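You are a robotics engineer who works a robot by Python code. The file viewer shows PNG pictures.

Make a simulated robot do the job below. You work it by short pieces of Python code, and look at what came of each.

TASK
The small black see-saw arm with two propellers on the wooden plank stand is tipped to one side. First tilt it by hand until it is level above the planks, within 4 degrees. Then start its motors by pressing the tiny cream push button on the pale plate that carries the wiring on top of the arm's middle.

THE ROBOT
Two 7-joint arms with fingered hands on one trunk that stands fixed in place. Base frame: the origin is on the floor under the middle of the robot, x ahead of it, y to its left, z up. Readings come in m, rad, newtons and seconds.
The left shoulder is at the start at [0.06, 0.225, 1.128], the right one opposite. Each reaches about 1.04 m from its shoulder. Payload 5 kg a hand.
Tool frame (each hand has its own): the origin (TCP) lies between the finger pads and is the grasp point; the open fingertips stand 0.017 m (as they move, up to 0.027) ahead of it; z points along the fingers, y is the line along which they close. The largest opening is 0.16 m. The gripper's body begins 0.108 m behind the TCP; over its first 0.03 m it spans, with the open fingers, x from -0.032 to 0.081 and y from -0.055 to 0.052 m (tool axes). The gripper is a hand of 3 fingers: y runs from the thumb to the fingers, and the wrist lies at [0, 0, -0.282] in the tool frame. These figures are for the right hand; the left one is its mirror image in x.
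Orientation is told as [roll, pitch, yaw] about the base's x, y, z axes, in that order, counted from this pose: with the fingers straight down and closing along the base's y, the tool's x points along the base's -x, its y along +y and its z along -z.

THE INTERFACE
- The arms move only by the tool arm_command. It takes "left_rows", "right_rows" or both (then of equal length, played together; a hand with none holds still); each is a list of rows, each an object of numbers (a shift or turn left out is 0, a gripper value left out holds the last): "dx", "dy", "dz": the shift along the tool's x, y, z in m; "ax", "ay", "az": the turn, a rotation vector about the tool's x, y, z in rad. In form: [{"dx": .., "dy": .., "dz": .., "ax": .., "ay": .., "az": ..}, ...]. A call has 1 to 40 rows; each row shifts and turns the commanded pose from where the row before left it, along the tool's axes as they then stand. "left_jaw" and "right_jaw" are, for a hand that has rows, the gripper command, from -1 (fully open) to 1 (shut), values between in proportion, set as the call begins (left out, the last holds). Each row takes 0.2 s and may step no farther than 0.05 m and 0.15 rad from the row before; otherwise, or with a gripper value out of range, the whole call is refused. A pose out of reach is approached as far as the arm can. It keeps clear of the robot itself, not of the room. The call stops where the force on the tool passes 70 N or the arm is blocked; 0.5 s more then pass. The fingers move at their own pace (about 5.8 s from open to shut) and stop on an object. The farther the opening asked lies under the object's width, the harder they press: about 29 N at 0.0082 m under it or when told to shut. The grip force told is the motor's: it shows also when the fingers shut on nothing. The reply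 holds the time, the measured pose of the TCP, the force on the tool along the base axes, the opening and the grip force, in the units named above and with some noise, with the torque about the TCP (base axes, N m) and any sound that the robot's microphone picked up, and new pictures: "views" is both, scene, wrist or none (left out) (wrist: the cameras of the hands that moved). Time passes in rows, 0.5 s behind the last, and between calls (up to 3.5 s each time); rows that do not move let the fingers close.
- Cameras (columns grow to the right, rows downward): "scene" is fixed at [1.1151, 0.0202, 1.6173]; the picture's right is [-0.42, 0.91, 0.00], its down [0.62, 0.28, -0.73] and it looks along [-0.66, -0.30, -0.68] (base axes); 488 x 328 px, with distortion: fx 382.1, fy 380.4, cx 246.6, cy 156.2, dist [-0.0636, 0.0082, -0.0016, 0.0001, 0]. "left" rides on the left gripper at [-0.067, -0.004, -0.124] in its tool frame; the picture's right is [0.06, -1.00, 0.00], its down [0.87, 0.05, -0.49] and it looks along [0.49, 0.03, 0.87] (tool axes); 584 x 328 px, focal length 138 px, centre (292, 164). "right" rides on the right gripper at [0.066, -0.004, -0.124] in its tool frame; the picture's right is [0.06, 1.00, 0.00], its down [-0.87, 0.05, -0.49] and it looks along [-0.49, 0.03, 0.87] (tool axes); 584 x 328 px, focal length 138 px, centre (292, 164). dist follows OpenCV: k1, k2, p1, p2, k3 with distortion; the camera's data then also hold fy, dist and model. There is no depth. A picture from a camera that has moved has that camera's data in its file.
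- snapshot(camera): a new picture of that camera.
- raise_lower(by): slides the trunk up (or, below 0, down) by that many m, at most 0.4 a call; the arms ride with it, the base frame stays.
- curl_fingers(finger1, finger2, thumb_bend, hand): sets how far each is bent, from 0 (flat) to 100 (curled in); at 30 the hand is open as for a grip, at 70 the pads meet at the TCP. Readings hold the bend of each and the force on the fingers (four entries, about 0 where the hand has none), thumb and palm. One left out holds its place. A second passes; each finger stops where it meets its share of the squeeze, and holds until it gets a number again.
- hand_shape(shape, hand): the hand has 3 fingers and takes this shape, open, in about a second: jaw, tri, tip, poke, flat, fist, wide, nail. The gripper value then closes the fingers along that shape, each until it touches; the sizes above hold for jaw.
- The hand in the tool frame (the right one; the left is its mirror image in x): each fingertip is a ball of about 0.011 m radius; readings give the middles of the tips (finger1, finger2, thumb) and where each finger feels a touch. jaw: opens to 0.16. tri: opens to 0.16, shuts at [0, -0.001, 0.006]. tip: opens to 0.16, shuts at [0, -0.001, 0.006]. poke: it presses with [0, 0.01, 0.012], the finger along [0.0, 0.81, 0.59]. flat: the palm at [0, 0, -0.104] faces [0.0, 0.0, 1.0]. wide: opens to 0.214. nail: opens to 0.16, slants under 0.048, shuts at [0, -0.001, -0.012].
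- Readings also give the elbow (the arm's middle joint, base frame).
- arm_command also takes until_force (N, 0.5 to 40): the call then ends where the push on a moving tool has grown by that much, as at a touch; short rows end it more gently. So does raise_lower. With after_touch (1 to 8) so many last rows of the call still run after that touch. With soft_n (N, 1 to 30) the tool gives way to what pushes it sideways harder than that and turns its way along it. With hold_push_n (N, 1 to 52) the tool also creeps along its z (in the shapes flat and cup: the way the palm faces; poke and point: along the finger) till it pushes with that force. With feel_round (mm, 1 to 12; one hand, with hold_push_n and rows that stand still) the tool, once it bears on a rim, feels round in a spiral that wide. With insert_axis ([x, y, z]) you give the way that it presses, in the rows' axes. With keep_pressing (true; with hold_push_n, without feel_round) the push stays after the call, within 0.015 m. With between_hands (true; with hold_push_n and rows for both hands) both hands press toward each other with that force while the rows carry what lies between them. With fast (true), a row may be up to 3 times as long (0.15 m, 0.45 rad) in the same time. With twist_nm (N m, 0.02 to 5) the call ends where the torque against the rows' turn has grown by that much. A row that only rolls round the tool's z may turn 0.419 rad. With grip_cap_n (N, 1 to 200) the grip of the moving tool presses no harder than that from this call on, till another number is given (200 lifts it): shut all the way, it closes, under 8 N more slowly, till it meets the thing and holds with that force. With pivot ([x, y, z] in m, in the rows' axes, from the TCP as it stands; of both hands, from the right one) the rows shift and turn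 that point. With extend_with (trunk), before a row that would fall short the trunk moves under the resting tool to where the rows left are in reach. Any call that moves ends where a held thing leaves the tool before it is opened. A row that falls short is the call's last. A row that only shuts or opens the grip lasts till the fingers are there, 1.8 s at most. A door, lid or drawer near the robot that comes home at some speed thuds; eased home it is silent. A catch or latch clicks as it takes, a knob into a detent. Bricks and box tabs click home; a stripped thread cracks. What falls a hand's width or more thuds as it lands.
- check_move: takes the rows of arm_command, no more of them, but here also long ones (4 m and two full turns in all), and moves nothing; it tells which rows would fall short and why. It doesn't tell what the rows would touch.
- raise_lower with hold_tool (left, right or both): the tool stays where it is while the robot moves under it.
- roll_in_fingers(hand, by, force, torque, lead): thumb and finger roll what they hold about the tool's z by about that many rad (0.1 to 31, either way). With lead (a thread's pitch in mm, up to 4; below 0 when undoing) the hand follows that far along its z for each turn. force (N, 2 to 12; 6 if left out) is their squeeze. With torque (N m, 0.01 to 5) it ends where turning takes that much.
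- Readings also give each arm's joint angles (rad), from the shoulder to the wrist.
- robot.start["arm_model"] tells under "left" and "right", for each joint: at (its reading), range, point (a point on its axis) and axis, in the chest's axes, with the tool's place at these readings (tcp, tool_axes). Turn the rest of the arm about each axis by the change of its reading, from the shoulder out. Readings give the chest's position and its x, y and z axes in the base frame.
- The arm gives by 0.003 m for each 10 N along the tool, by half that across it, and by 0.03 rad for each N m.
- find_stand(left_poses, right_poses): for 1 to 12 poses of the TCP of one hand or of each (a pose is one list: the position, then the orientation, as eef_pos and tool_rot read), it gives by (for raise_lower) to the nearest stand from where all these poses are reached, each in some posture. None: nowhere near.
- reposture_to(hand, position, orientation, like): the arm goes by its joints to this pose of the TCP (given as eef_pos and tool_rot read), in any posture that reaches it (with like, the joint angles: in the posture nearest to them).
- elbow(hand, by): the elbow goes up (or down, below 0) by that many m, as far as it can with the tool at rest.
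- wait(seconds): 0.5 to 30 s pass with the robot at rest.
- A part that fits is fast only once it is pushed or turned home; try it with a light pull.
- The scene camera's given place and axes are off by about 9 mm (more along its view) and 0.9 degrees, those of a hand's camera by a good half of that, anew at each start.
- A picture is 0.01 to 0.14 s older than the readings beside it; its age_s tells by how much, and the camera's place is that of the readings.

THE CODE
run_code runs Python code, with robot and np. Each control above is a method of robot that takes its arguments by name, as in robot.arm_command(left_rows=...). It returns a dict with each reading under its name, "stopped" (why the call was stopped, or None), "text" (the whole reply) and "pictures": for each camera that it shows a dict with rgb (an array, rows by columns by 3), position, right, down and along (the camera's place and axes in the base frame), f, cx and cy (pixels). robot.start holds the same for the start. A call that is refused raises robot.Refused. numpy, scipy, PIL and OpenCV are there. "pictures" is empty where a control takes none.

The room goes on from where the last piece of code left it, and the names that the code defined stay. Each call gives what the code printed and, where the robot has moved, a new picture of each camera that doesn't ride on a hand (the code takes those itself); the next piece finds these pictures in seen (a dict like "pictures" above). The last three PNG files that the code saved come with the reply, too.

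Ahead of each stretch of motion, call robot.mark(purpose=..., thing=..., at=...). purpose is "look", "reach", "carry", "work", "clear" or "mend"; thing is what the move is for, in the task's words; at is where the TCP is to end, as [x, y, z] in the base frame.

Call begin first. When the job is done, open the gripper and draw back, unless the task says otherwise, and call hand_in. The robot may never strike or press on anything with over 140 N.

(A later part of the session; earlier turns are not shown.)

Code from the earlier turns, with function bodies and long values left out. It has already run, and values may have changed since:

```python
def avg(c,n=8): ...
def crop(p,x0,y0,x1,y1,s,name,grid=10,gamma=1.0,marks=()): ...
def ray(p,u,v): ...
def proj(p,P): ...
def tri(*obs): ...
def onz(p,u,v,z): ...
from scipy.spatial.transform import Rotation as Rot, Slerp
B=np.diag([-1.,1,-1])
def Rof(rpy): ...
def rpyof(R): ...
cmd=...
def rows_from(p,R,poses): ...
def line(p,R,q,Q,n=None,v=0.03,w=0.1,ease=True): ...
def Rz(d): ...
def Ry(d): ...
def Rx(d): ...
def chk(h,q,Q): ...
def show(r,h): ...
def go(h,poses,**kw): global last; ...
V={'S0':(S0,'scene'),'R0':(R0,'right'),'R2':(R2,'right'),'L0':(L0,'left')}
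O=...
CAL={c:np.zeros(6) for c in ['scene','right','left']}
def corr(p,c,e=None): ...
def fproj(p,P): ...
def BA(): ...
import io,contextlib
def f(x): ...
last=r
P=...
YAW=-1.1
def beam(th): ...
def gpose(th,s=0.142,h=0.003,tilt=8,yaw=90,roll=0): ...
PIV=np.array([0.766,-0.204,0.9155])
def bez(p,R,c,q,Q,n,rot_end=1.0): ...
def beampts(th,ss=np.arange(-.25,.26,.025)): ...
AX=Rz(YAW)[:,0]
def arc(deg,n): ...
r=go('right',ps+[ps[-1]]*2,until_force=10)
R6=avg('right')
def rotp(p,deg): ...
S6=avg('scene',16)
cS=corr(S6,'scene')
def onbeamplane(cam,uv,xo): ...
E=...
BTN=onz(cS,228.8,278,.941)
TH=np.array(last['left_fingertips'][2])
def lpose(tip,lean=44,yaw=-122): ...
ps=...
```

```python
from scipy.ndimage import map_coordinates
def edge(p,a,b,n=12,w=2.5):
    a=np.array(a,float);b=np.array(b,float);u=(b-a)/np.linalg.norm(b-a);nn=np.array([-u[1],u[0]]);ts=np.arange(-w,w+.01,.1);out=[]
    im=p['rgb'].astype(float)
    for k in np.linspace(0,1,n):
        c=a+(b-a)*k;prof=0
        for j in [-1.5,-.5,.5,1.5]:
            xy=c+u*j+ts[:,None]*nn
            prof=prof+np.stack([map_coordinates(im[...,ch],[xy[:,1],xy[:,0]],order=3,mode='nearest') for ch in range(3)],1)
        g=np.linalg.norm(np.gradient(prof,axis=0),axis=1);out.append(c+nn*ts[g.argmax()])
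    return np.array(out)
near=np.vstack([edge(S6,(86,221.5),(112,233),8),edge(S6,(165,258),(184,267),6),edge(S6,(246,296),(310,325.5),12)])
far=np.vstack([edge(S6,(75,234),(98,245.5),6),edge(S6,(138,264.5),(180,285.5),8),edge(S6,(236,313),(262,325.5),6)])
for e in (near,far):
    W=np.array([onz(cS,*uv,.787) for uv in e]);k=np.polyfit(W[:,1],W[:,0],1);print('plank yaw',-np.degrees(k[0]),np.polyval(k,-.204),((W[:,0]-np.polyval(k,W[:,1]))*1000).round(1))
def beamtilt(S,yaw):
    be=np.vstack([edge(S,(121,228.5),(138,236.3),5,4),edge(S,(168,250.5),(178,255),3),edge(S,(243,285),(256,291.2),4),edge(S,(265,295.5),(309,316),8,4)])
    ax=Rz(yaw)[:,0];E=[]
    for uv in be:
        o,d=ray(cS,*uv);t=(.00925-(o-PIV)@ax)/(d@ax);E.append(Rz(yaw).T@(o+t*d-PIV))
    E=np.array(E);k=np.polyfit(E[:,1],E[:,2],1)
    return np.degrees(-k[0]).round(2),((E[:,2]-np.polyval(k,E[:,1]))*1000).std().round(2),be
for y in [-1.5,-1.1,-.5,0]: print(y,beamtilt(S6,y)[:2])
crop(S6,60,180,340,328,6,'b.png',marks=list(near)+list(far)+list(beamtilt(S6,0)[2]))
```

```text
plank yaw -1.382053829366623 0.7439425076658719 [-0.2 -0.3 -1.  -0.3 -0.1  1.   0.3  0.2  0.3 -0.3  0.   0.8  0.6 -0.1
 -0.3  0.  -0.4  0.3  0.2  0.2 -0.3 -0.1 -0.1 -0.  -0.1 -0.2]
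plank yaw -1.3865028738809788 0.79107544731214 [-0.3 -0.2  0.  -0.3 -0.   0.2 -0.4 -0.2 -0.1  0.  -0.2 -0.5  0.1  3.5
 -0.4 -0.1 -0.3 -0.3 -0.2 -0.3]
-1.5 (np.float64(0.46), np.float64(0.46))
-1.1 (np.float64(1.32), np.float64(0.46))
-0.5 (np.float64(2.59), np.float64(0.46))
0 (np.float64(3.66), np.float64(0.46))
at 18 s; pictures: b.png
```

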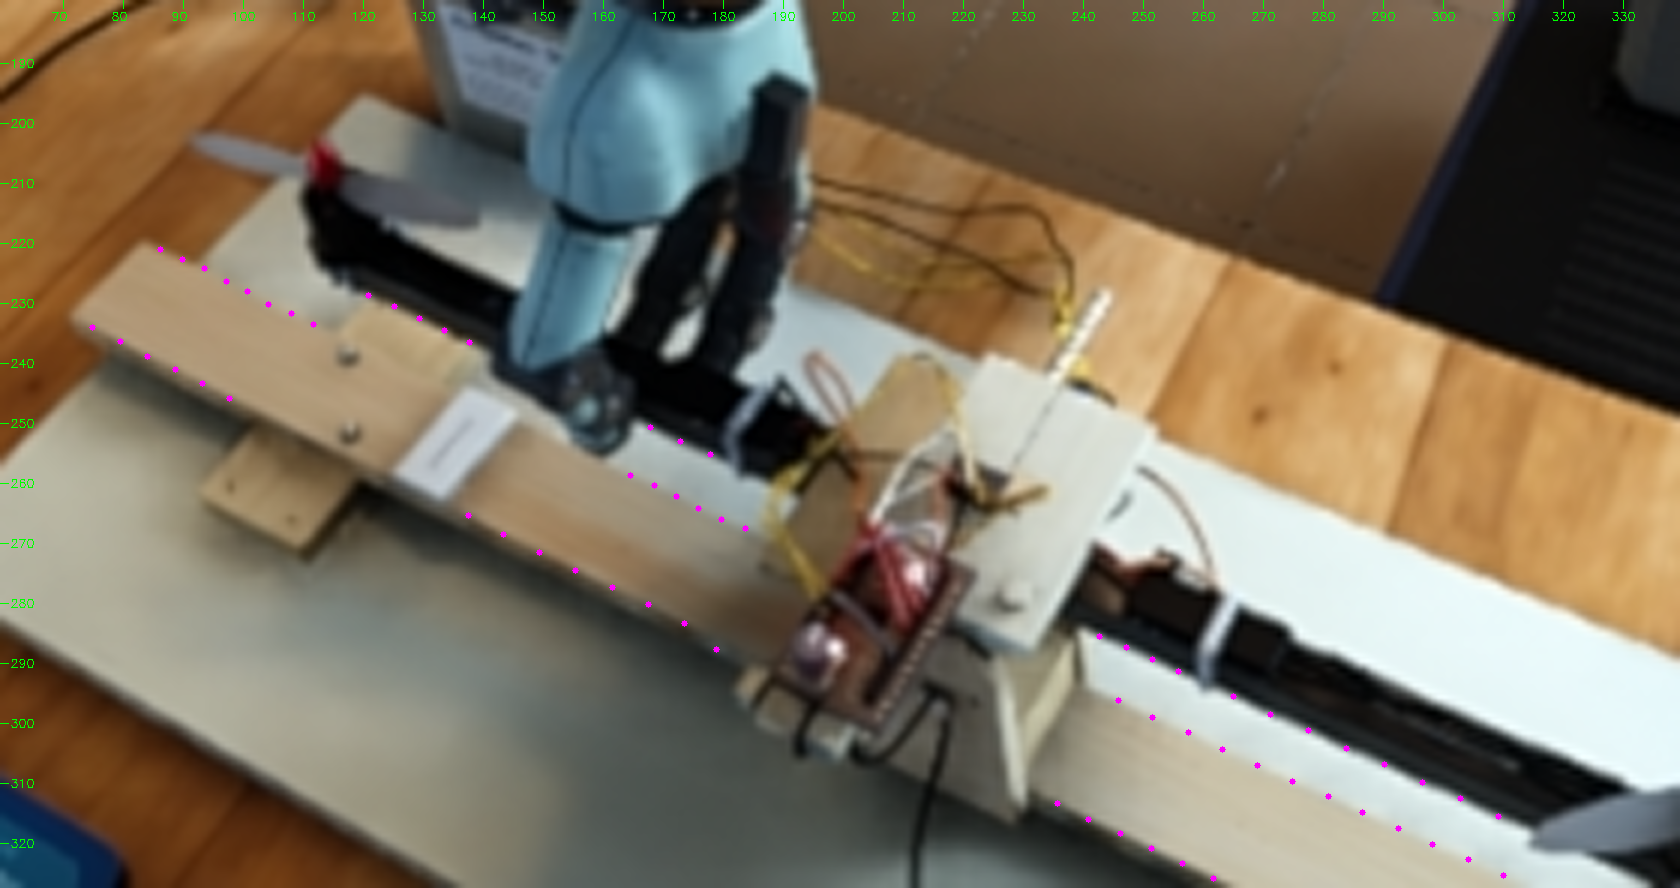

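```python
LEAN=40
q,QL=lpose(BTN+[0,0.003,.011+.03],LEAN)
ps=bez(*cmd['left'],q+[-.07,.07,.14],q,QL,28,.9)
# clearance between hand sample points
hp=np.array([[0,-.104,0],[0,.101,0],[.035,.1,0],[-.035,.1,0],[-.085,0,-.124],[0,0,-.124],[0,0,-.2],[0,0,-.282]])
pr,Rr=cmd['right'];wr=pr+Rr@[0,0,-.282];el=np.array(last['right_elbow'])
rp=np.array([pr+(wr-pr)*k for k in np.linspace(0,1,10)]+[wr+(el-wr)*k for k in np.linspace(0,1,10)])
print(np.min([np.linalg.norm((p+hp@Q.T)[:,None]-rp,axis=2).min(1) for p,Q in ps],0).round(3))
rows=rows_from(*cmd['left'],ps);print(max(np.linalg.norm([x['ax'],x['ay'],x['az']]) for x in rows))
robot.mark(purpose='reach',thing='tiny cream push button',at=q.round(3).tolist())
r=go('left',ps+[ps[-1]]*2);print(r['right_mean force'],r['right_eef_pos'])
L7=avg('left');S7=avg('scene');r7=r
def ltip(r): return np.array(r['left_eef_pos'])+Rof(r['left_tool_rot'])@np.array(r['left_fingertips'][2])
print(ltip(r))
crop(L7,0,0,584,328,3,'a.png',grid=50,marks=[fproj(corr(L7,'left'),t) for t in [ltip(r),BTN]])
crop(S7,170,200,300,320,8,'b.png',gamma=.8,marks=[fproj(cS,ltip(r))])
```

```text
[0.175 0.217 0.246 0.189 0.098 0.182 0.191 0.222]
0.13055432422849123
t 24.1 stopped None
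  left eef_pos [0.8526, -0.2018, 1.0437]
  left tool_rot [0.696, -0.002, -2.125]
  left force [-1.1, 0.3, 0.4]
  left ft_torque [0.0, -0.01, 0.03]
  left bend [30.0, 30.0, 30.0]
  left finger forces [0.1, 0.0, 0.0, 0.0, 0.0, 0.0]
  left fingertips [[-0.0153, 0.0901, 0.0062], [0.0153, 0.0913, 0.0062], [0.0005, -0.0919, 0.0047]]
  left joint angles [-0.38, 1.23, 0.387, 0.747, -1.058, 0.883, 0.017]
  left elbow [0.4174, 0.1094, 1.2764]
  > left_mean force: [0.17, -0.03, -0.1]
  > right_mean force: [-1.75, 2.89, 0.14]
  > right_touch: [[0.0149, 0.0089, 0.0077], [-0.0154, 0.0103, 0.0058], [0.0, -0.0136, 0.0024]]
  > left joints allow a turn about the tool's z of: [2.967, -3.142]
[-1.75, 2.89, 0.14] [0.7614, -0.3414, 0.9203]
[ 0.79539068 -0.16595198  0.98117031]
at 24 s; pictures: scene, a.png, b.png
```

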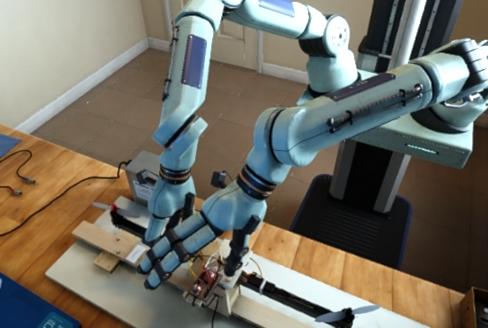

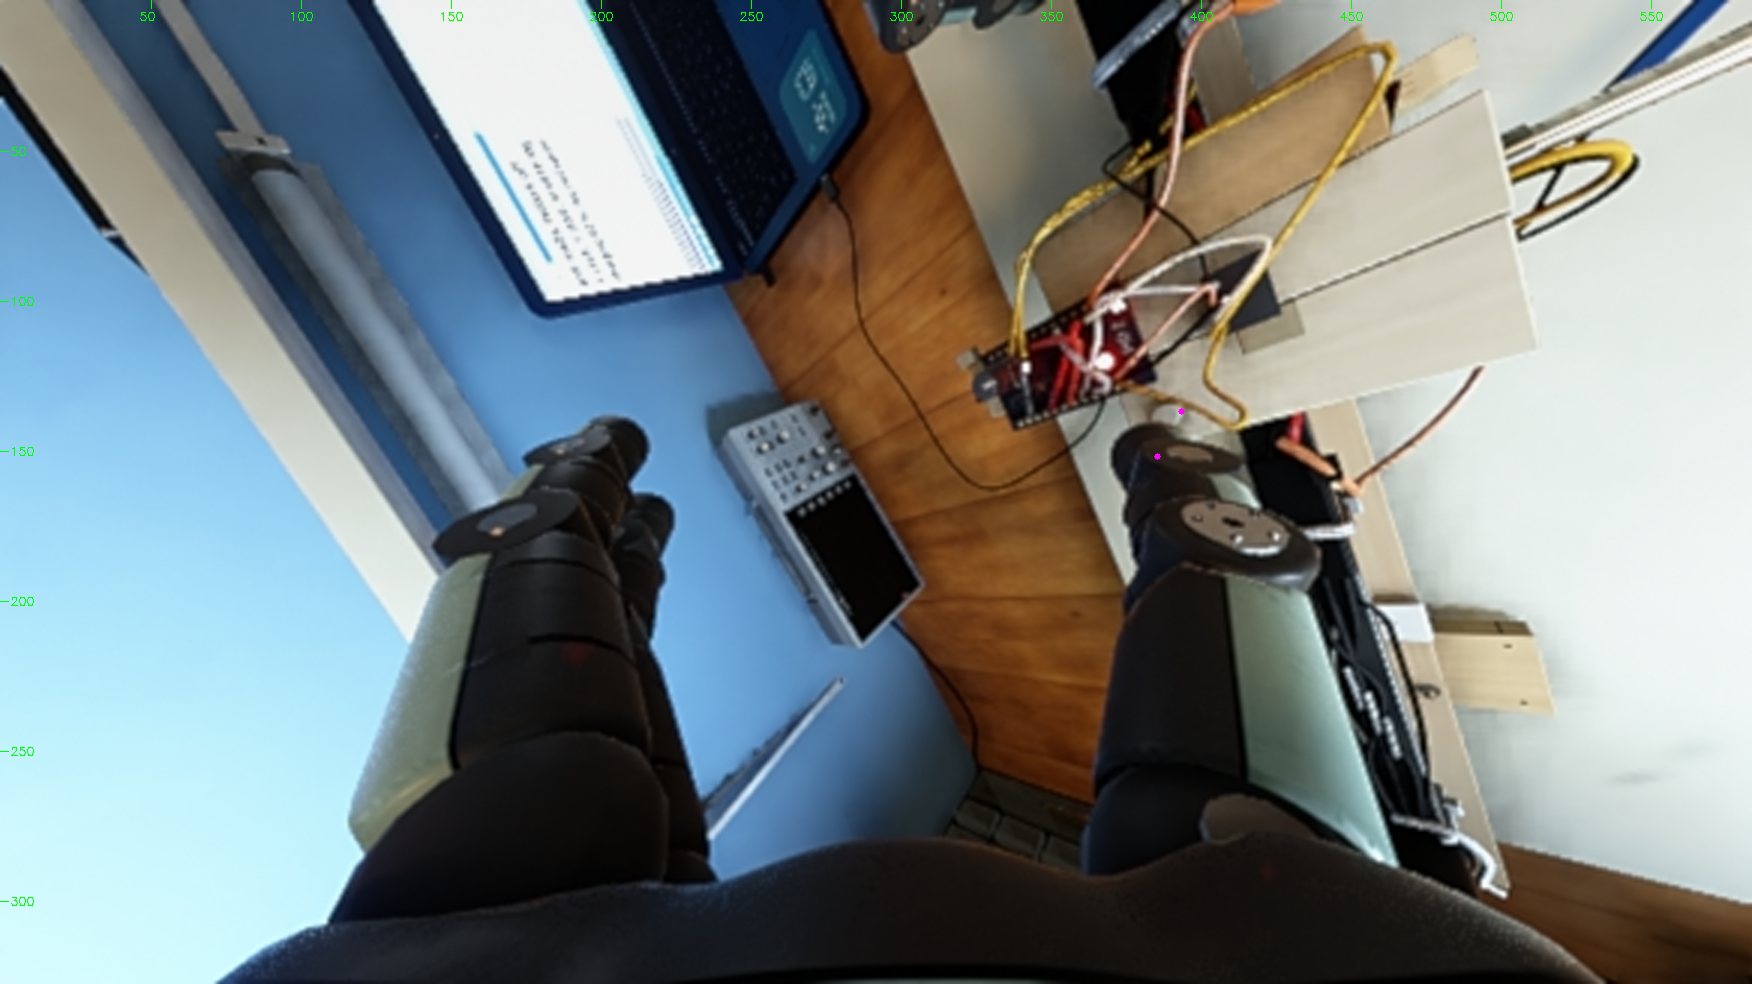

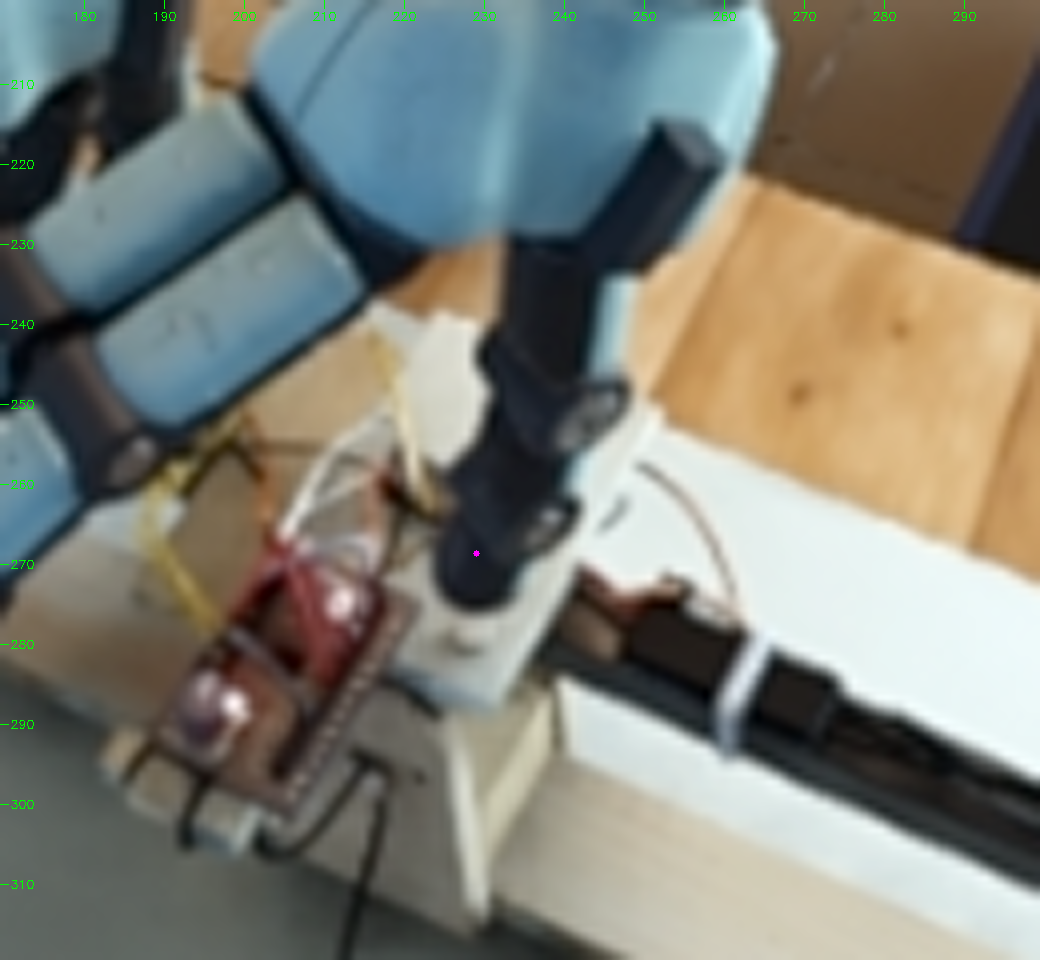

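```python
crop(L7,350,110,430,180,14,'a.png',gamma=.9,grid=5)
crop(S7,210,250,250,292,24,'b.png',gamma=.8,grid=5)
crop(L7,310,0,540,170,7,'c.png',gamma=1.1)
```

```text
at 24 s; pictures: a.png, b.png, c.png
```

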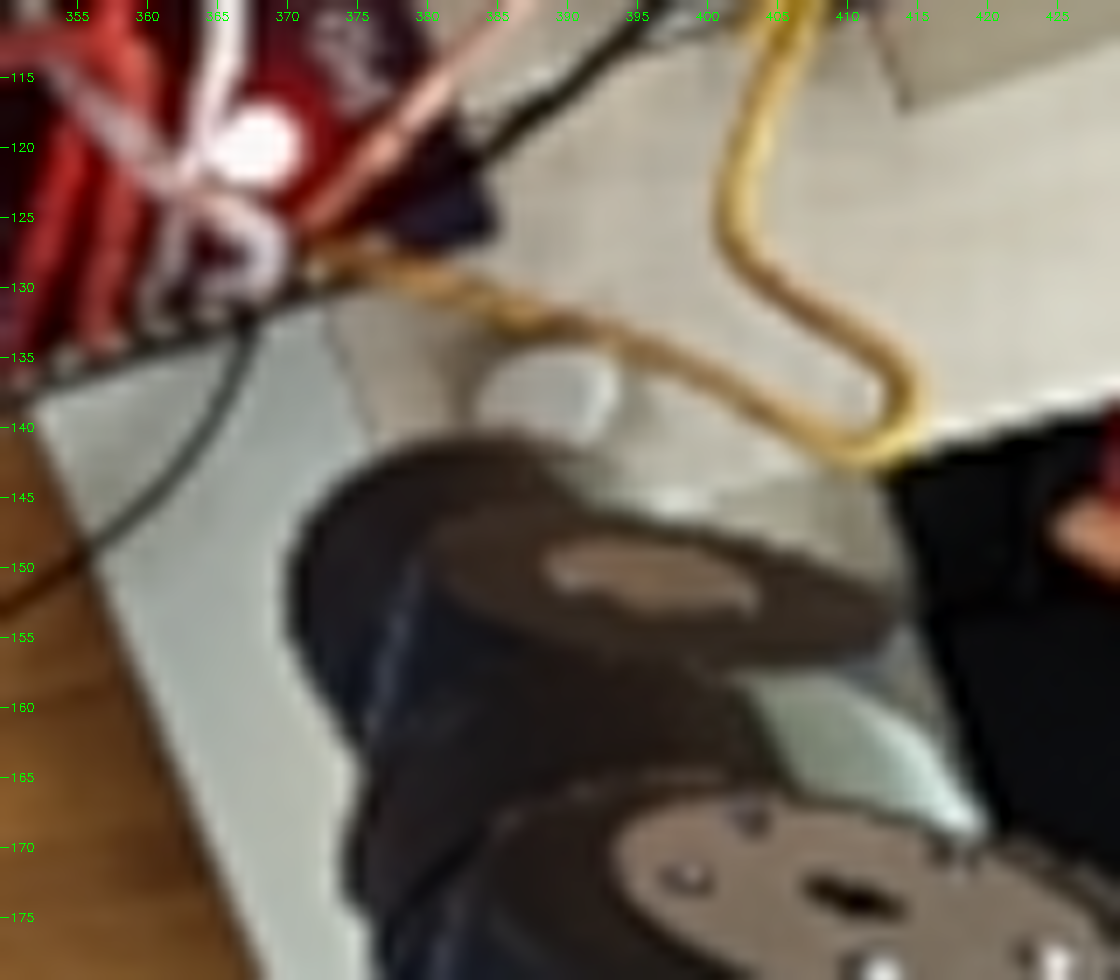

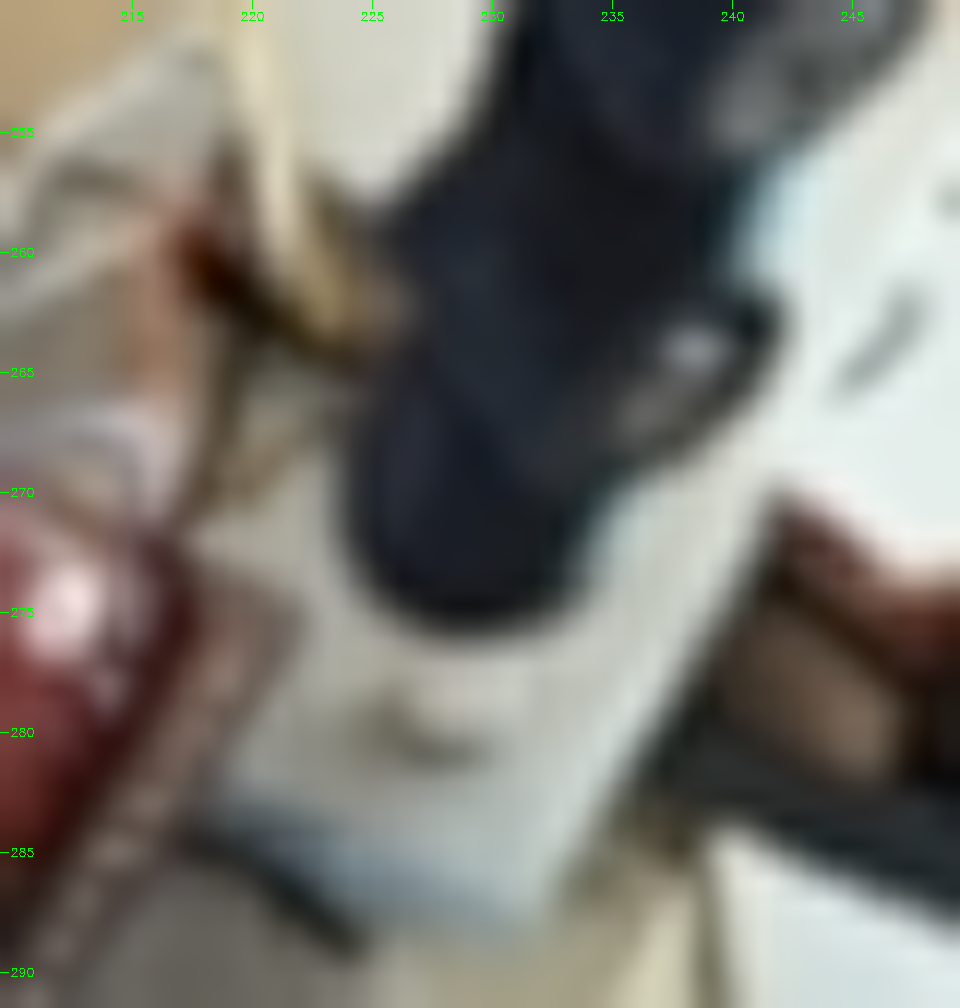

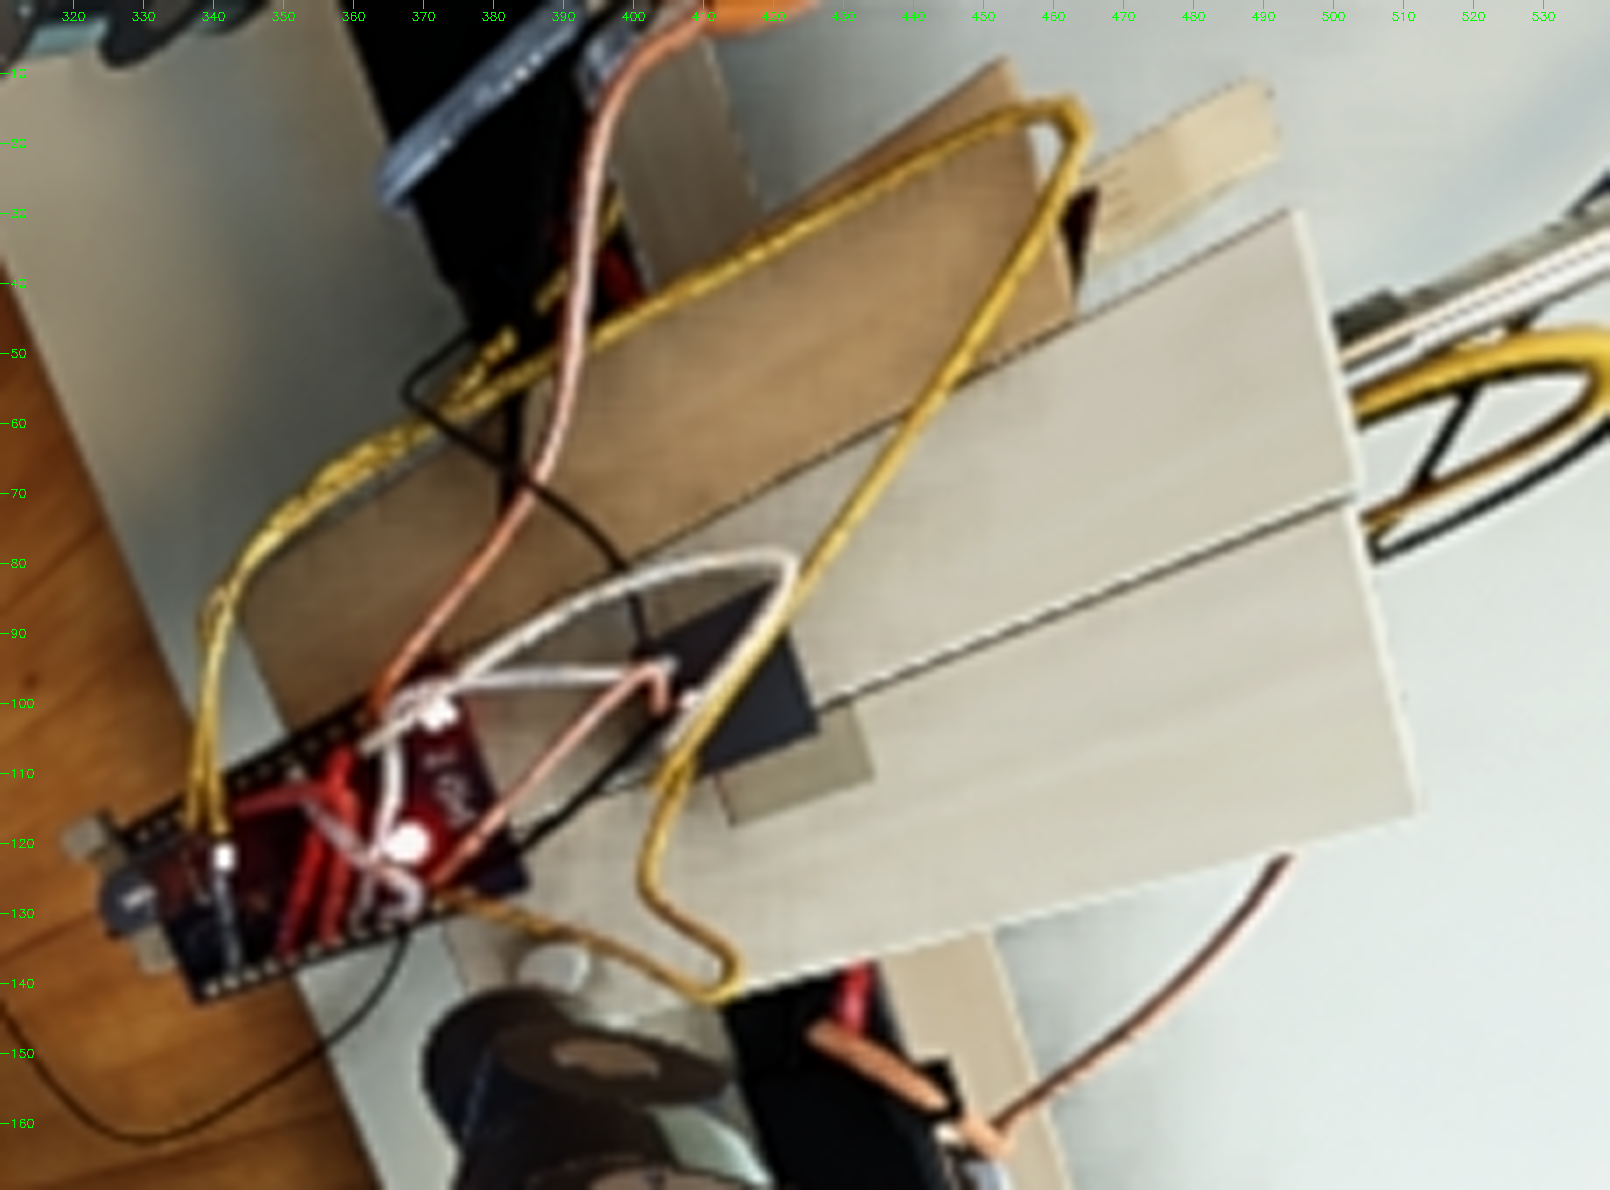

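```python
V['L7']=(L7,'left');V['S7']=(S7,'scene')
new={'btn':((228.8,277.9),(388.2,138.2)),'tip':((229.3,270.6),(382.7,151.6)),'q1':((224,239),(495,29)),'q2':((252.5,250),(512,115.5)),
'ledb':((212.3,275),(367.8,120)),'bd1':((222,274.5),(385,126.5)),'bd2':((206,301),(338,143)),'knob2':((195.5,286.5),(329,128.5)),'yel':((234,261.3),(413,141))}
cL=corr(L7,'left')
for k,(a,b) in new.items(): print(k,tri((cS,*a),(cL,*b))); O[k]=dict(S7=a,L7=b)
with contextlib.redirect_stdout(io.StringIO()): P2=BA()
print({c:e.round(4) for c,e in CAL.items()})
for k in new: print(k,P2[k].round(4),tri((corr(S7,'scene'),*new[k][0]),(corr(L7,'left'),*new[k][1]))[1])
print('kin tip',ltip(r7).round(4),'delta',(P2['btn']-P2['tip']).round(4), 'vis-kin in tool',(QL.T@(P2['tip']-ltip(r7))).round(4))
```

```text
btn (array([ 0.7966, -0.1688,  0.9461]), [np.float64(0.0015), np.float64(0.0015)])
tip (array([ 0.7979, -0.1652,  0.9784]), [np.float64(0.0009), np.float64(0.0009)])
q1 (array([ 0.7157, -0.2202,  0.9404]), [np.float64(0.0005), np.float64(0.0005)])
q2 (array([ 0.7174, -0.1547,  0.9405]), [np.float64(0.0025), np.float64(0.0025)])
ledb (array([ 0.807 , -0.1987,  0.9521]), [np.float64(0.001), np.float64(0.001)])
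bd1 (array([ 0.7954, -0.1836,  0.9465]), [np.float64(0.0008), np.float64(0.0008)])
bd2 (array([ 0.8565, -0.1853,  0.946 ]), [np.float64(0.0008), np.float64(0.0008)])
knob2 (array([ 0.8478, -0.2105,  0.9667]), [np.float64(0.0008), np.float64(0.0008)])
yel (array([ 0.7738, -0.1668,  0.9744]), [np.float64(0.0005), np.float64(0.0005)])
{'scene': array([ 0.001 ,  0.0016, -0.0117,  0.0021, -0.0063,  0.0001]), 'right': array([ 0.0015, -0.0004, -0.0064, -0.0042,  0.0043,  0.0003]), 'left': array([-0.0003,  0.0012,  0.0039, -0.0042, -0.0052,  0.0014])}
btn [ 0.7964 -0.1686  0.9451] [np.float64(0.0005), np.float64(0.0005)]
tip [ 0.7975 -0.1646  0.9777] [np.float64(0.0002), np.float64(0.0002)]
q1 [ 0.7135 -0.2205  0.9375] [np.float64(0.0005), np.float64(0.0005)]
q2 [ 0.7171 -0.155   0.94  ] [np.float64(0.0012), np.float64(0.0012)]
ledb [ 0.8068 -0.1987  0.9508] [np.float64(0.0002), np.float64(0.0002)]
bd1 [ 0.795  -0.1833  0.9453] [np.float64(0.0001), np.float64(0.0001)]
bd2 [ 0.8569 -0.185   0.9453] [np.float64(0.0), np.float64(0.0)]
knob2 [ 0.8482 -0.2106  0.966 ] [np.float64(0.0002), np.float64(0.0002)]
yel [ 0.7728 -0.166   0.9735] [np.float64(0.0007), np.float64(0.0007)]
kin tip [ 0.7954 -0.166   0.9812] delta [-0.0011 -0.0041 -0.0326] vis-kin in tool [ 0.0023 -0.0014  0.0033]
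at 24 s; pictures: none, as the robot has not moved
```

```python
p,Q=cmd['left'];hover=p.copy()
q=p+np.array([0,-0.003,-0.018])
ps=line(p,Q,q,Q,n=6)+[(q+[0,0,-0.0008*i],Q) for i in range(1,18)]
robot.mark(purpose='work',thing='press the tiny cream push button',at=(q+[0,0,-.007]).round(3).tolist())
r=go('left',ps,until_force=3);print(r['right_force'],r['right_eef_pos'],ltip(r));r8=r
L8=avg('left',3);S8=avg('scene',3)
crop(L8,330,100,450,190,9,'a.png',gamma=.9)
crop(S8,80,180,400,328,5,'b.png',gamma=.8,grid=20)
crop(S8,205,255,250,297,20,'c.png',gamma=.8,grid=5)
```

```text
t 27.4 stopped stopped in row 14 (left hand): the force on the tool changed by as much as was asked; the commanded pose now lies on the row's line, as far along as the tool got
  left eef_pos [0.8509, -0.205, 1.0229]
  left tool_rot [0.695, -0.001, -2.125]
  left force [0.4, 0.2, 2.2]
  left ft_torque [0.03, 0.06, 0.01]
  left bend [30.0, 30.0, 30.0]
  left finger forces [0.0, 0.0, 0.0, 0.1, 1.8, 0.1]
  left fingertips [[-0.0153, 0.0901, 0.0062], [0.0153, 0.0913, 0.0062], [-0.0004, -0.0906, 0.0046]]
  left joint angles [-0.375, 1.248, 0.374, 0.768, -1.058, 0.841, 0.051]
  left elbow [0.4191, 0.1057, 1.2684]
  > left_touch: [-, -, [-0.0038, -0.1026, 0.0143]]
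  > right_touch: [[0.015, 0.0085, 0.0075], [-0.0161, 0.0108, 0.0057], [-0.0001, -0.0129, 0.002]]
  > left joints allow a turn about the tool's z of: [2.967, -3.142]
  > heard: click
  > stopped in row 14 (left hand): the force on the tool changed by as much as was asked; the commanded pose now lies on the row's line, as far along as the tool got
[-0.7, 1.5, 0.5] [0.7614, -0.3414, 0.9205] [ 0.79399188 -0.17032213  0.96134846]
at 28 s; pictures: scene, a.png, b.png, c.png
```

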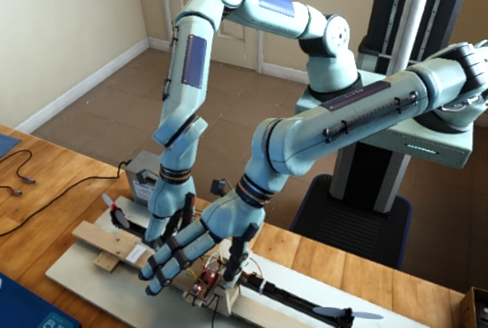

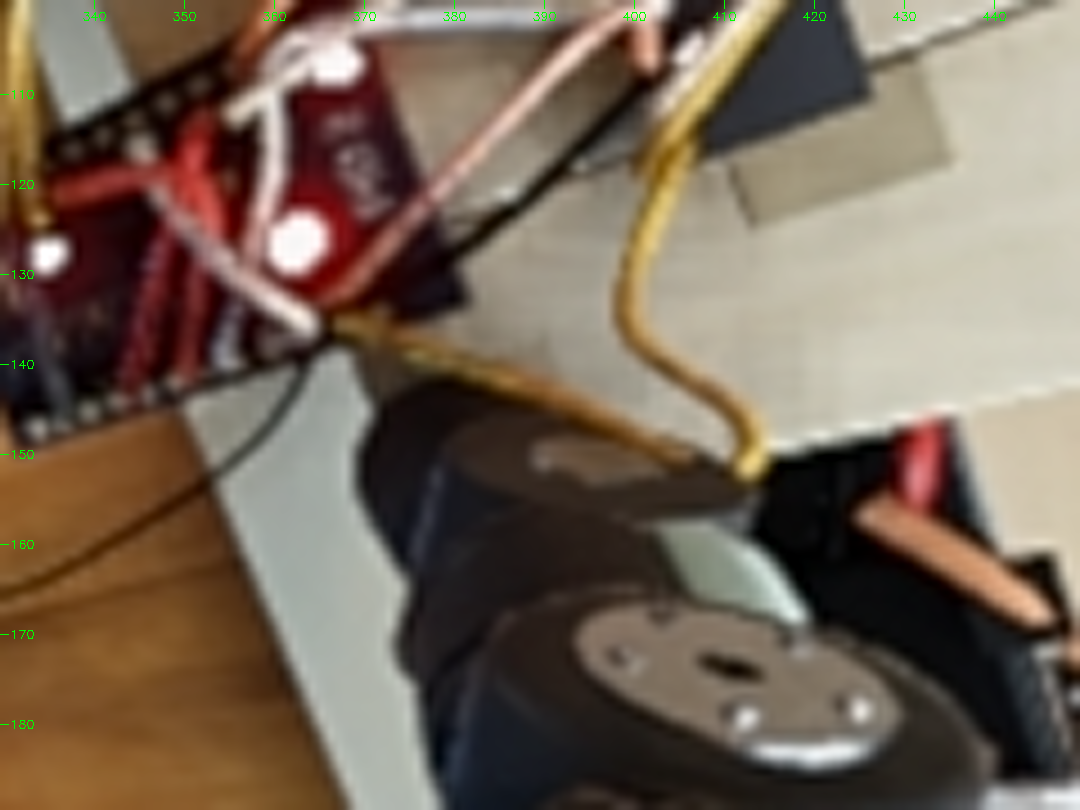

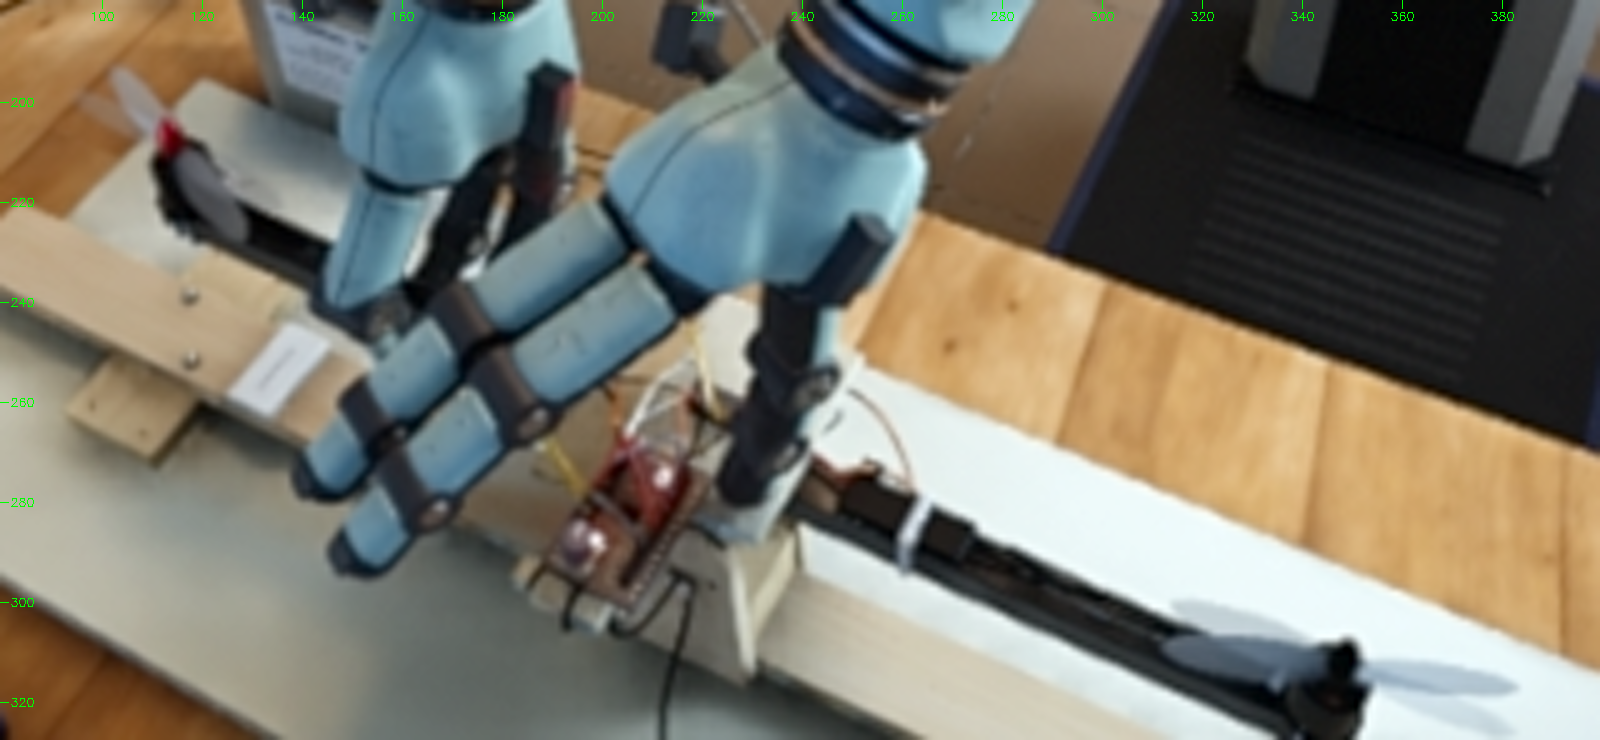

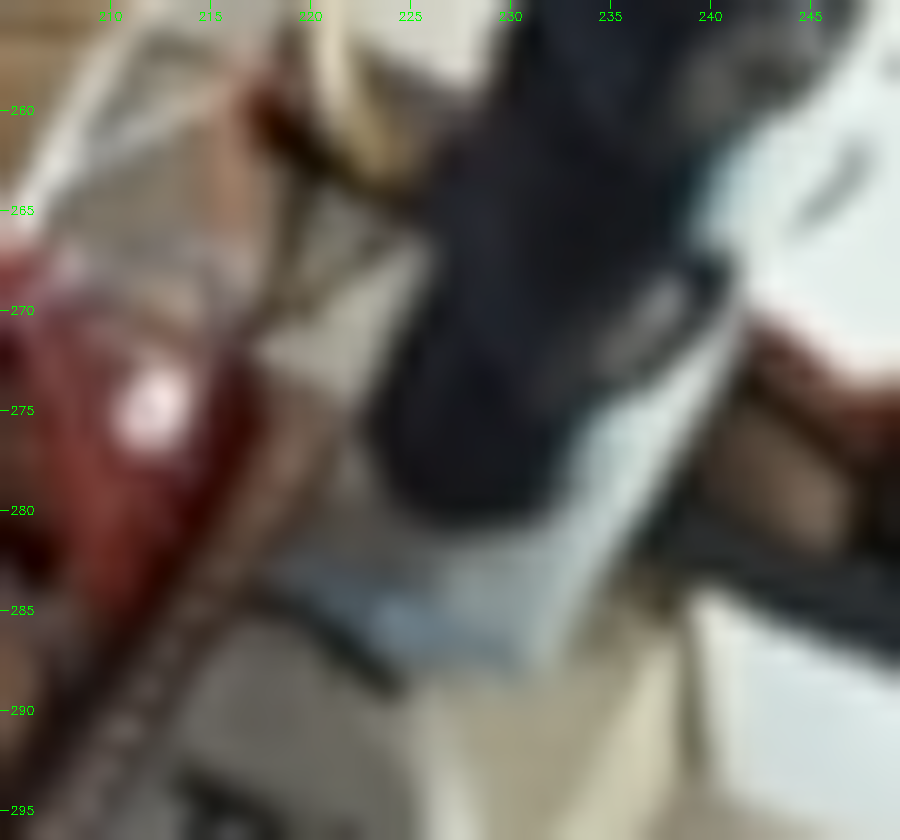

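```python
p,Q=cmd['left'];q=np.array([0.68,-0.07,1.2])
robot.mark(purpose='clear',thing='tiny cream push button',at=q.tolist())
r=go('left',bez(p,Q,p+[0,0,.12],q,Q,14))
p,Q=cmd['right']
robot.mark(purpose='clear',thing='see-saw arm',at=[0.62,-0.34,1.13])
r=go('right',[(p,Q)]*3,right_jaw=0.25);print(r['right_opening'])
S9=avg('scene',4);R9=avg('right',2)
print(beamtilt(S9,-1.38)[:2])
crop(S9,80,180,400,328,5,'b.png',gamma=.8,grid=20,marks=beamtilt(S9,-1.38)[2])
crop(R9,170,20,420,260,4,'a.png',grid=50,gamma=.6)
```

```text
t 30.7 stopped None
  left eef_pos [0.6788, -0.0707, 1.1968]
  left tool_rot [0.702, 0.0, -2.129]
  left force [-0.7, 0.7, 0.8]
  left ft_torque [-0.03, 0.0, 0.01]
  left bend [30.0, 30.0, 30.0]
  left finger forces [0.0, 0.1, 0.0, 0.0, 0.0, 0.0]
  left fingertips [[-0.0153, 0.0901, 0.0062], [0.0153, 0.0913, 0.0062], [0.0006, -0.0925, 0.0052]]
  left joint angles [-0.243, 0.508, 0.428, 1.611, -0.983, 0.766, 0.241]
  left elbow [0.2765, 0.2711, 1.4682]
  > right_touch: [[0.0149, 0.0088, 0.0084], [-0.0146, 0.0094, 0.0061], [-0.0004, -0.0129, 0.0014]]
  > left joints allow a turn about the tool's z of: [3.316, -4.363]
t 32.6 stopped None
  right eef_pos [0.7616, -0.3415, 0.9204]
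  right tool_rot [-0.283, 0.078, 1.5]
  right force [0.3, 0.2, 0.0]
  right ft_torque [0.01, -0.02, 0.01]
  right bend [55.0, 55.0, 55.0]
  right finger forces [0.0, 0.0, 0.1, 0.0, 0.0, 0.0]
  right fingertips [[0.0149, 0.0402, 0.0072], [-0.0151, 0.0398, 0.0058], [0.0002, -0.0427, 0.005]]
  right joint angles [0.401, 0.848, 0.513, 1.372, -1.351, 1.077, -2.876]
  right elbow [0.3669, -0.4069, 1.3151]
  > left_mean force: [-0.24, -0.05, 0.03]
  > right_mean force: [-0.12, -0.02, 0.1]
  > right joints allow a turn about the tool's z of: [6.283, 0.0]
0.0597
(np.float64(-1.51), np.float64(0.43))
at 33 s; pictures: scene, b.png, a.png
```

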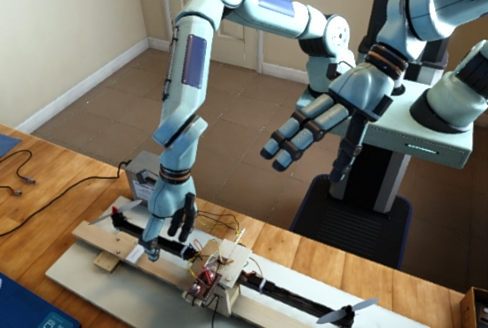

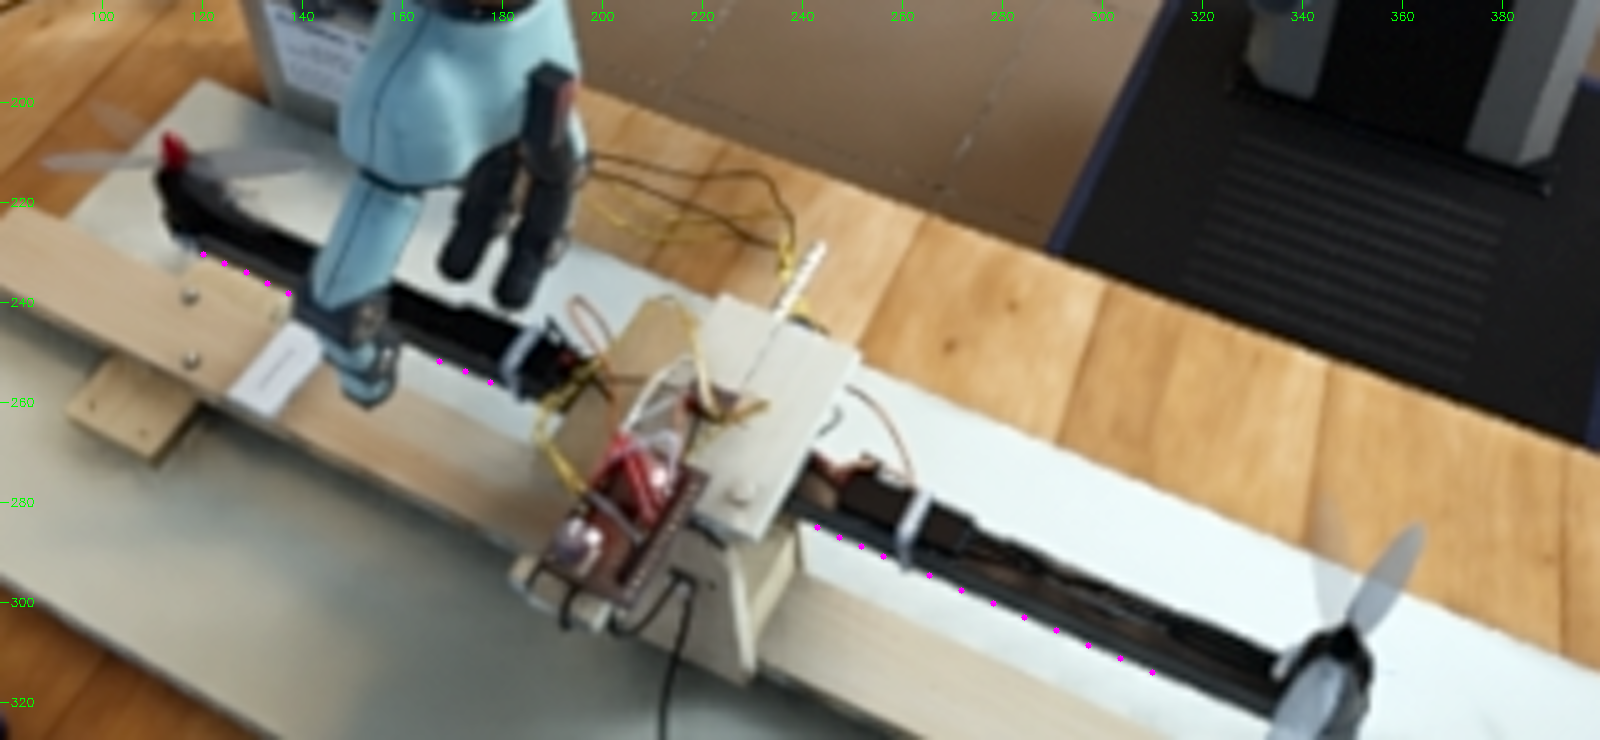

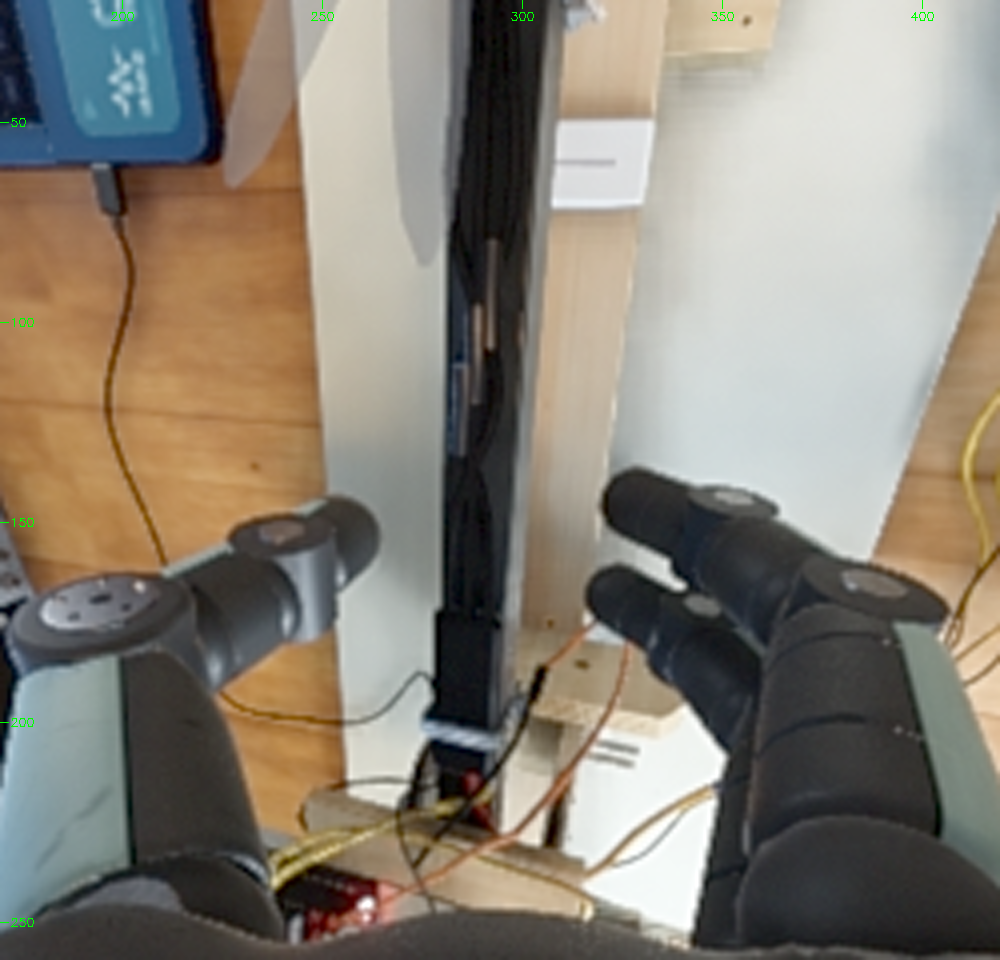

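```python
for i in range(4):
    S=avg('scene',3);print(beamtilt(S,-1.38)[:2])
```

```text
(np.float64(-0.33), np.float64(0.56))
(np.float64(-0.32), np.float64(0.61))
(np.float64(-0.32), np.float64(0.61))
(np.float64(-0.32), np.float64(0.59))
at 38 s; pictures: none, as the robot has not moved
```

```python
print(beamtilt(avg('scene',3),-1.38)[:2])
p,Q=cmd['right'];q=np.array([0.60,-0.37,1.14]);Q2=Ry(-18)@Rz(70)@B
ps=[(a,b) for (a,_),(_,b) in zip(bez(p,Q,p+[-.01,.015,.19],q,Q2,16),[(p,Q)]*6+line(p,Q,q,Q2,n=10))]
t=robot.check_move(right_rows=rows_from(p,Q,ps))['text'];print(t)
if t.startswith('every'):
    robot.mark(purpose='clear',thing='see-saw arm',at=q.tolist())
    r=go('right',ps,right_jaw=-1)
    S10=avg('scene',3);print(beamtilt(S10,-1.38)[:2])
    crop(S10,60,150,400,328,5,'b.png',gamma=.8,grid=20,marks=list(beamtilt(S10,-1.38)[2])+[O[k]['S0'] for k in ['screw1','screw2','rod','psu1']])
```

```text
(np.float64(-0.34), np.float64(0.57))
every row is in reach
right fingertips at the last pose, as now bent (base frame): [[0.561, -0.369, 1.12], [0.571, -0.341, 1.124], [0.639, -0.383, 1.147]]
t 44.4 stopped None
  right eef_pos [0.6017, -0.3683, 1.14]
  right tool_rot [-0.297, -0.099, 1.238]
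  right force [-0.1, -0.5, 1.1]
  right ft_torque [0.02, 0.01, -0.02]
  right bend [30.0, 30.0, 30.0]
  right finger forces [0.1, 0.0, 0.0, 0.0, 0.0, 0.0]
  right fingertips [[0.0149, 0.0904, 0.0054], [-0.0149, 0.0907, 0.006], [-0.0002, -0.0919, 0.0053]]
  right joint angles [0.677, 0.22, 0.705, 1.721, -0.897, 1.161, -2.915]
  right elbow [0.1672, -0.4074, 1.4679]
  > right joints allow a turn about the tool's z of: [5.934, -0.175]
(np.float64(-0.11), np.float64(0.41))
at 44 s; pictures: scene, b.png
```

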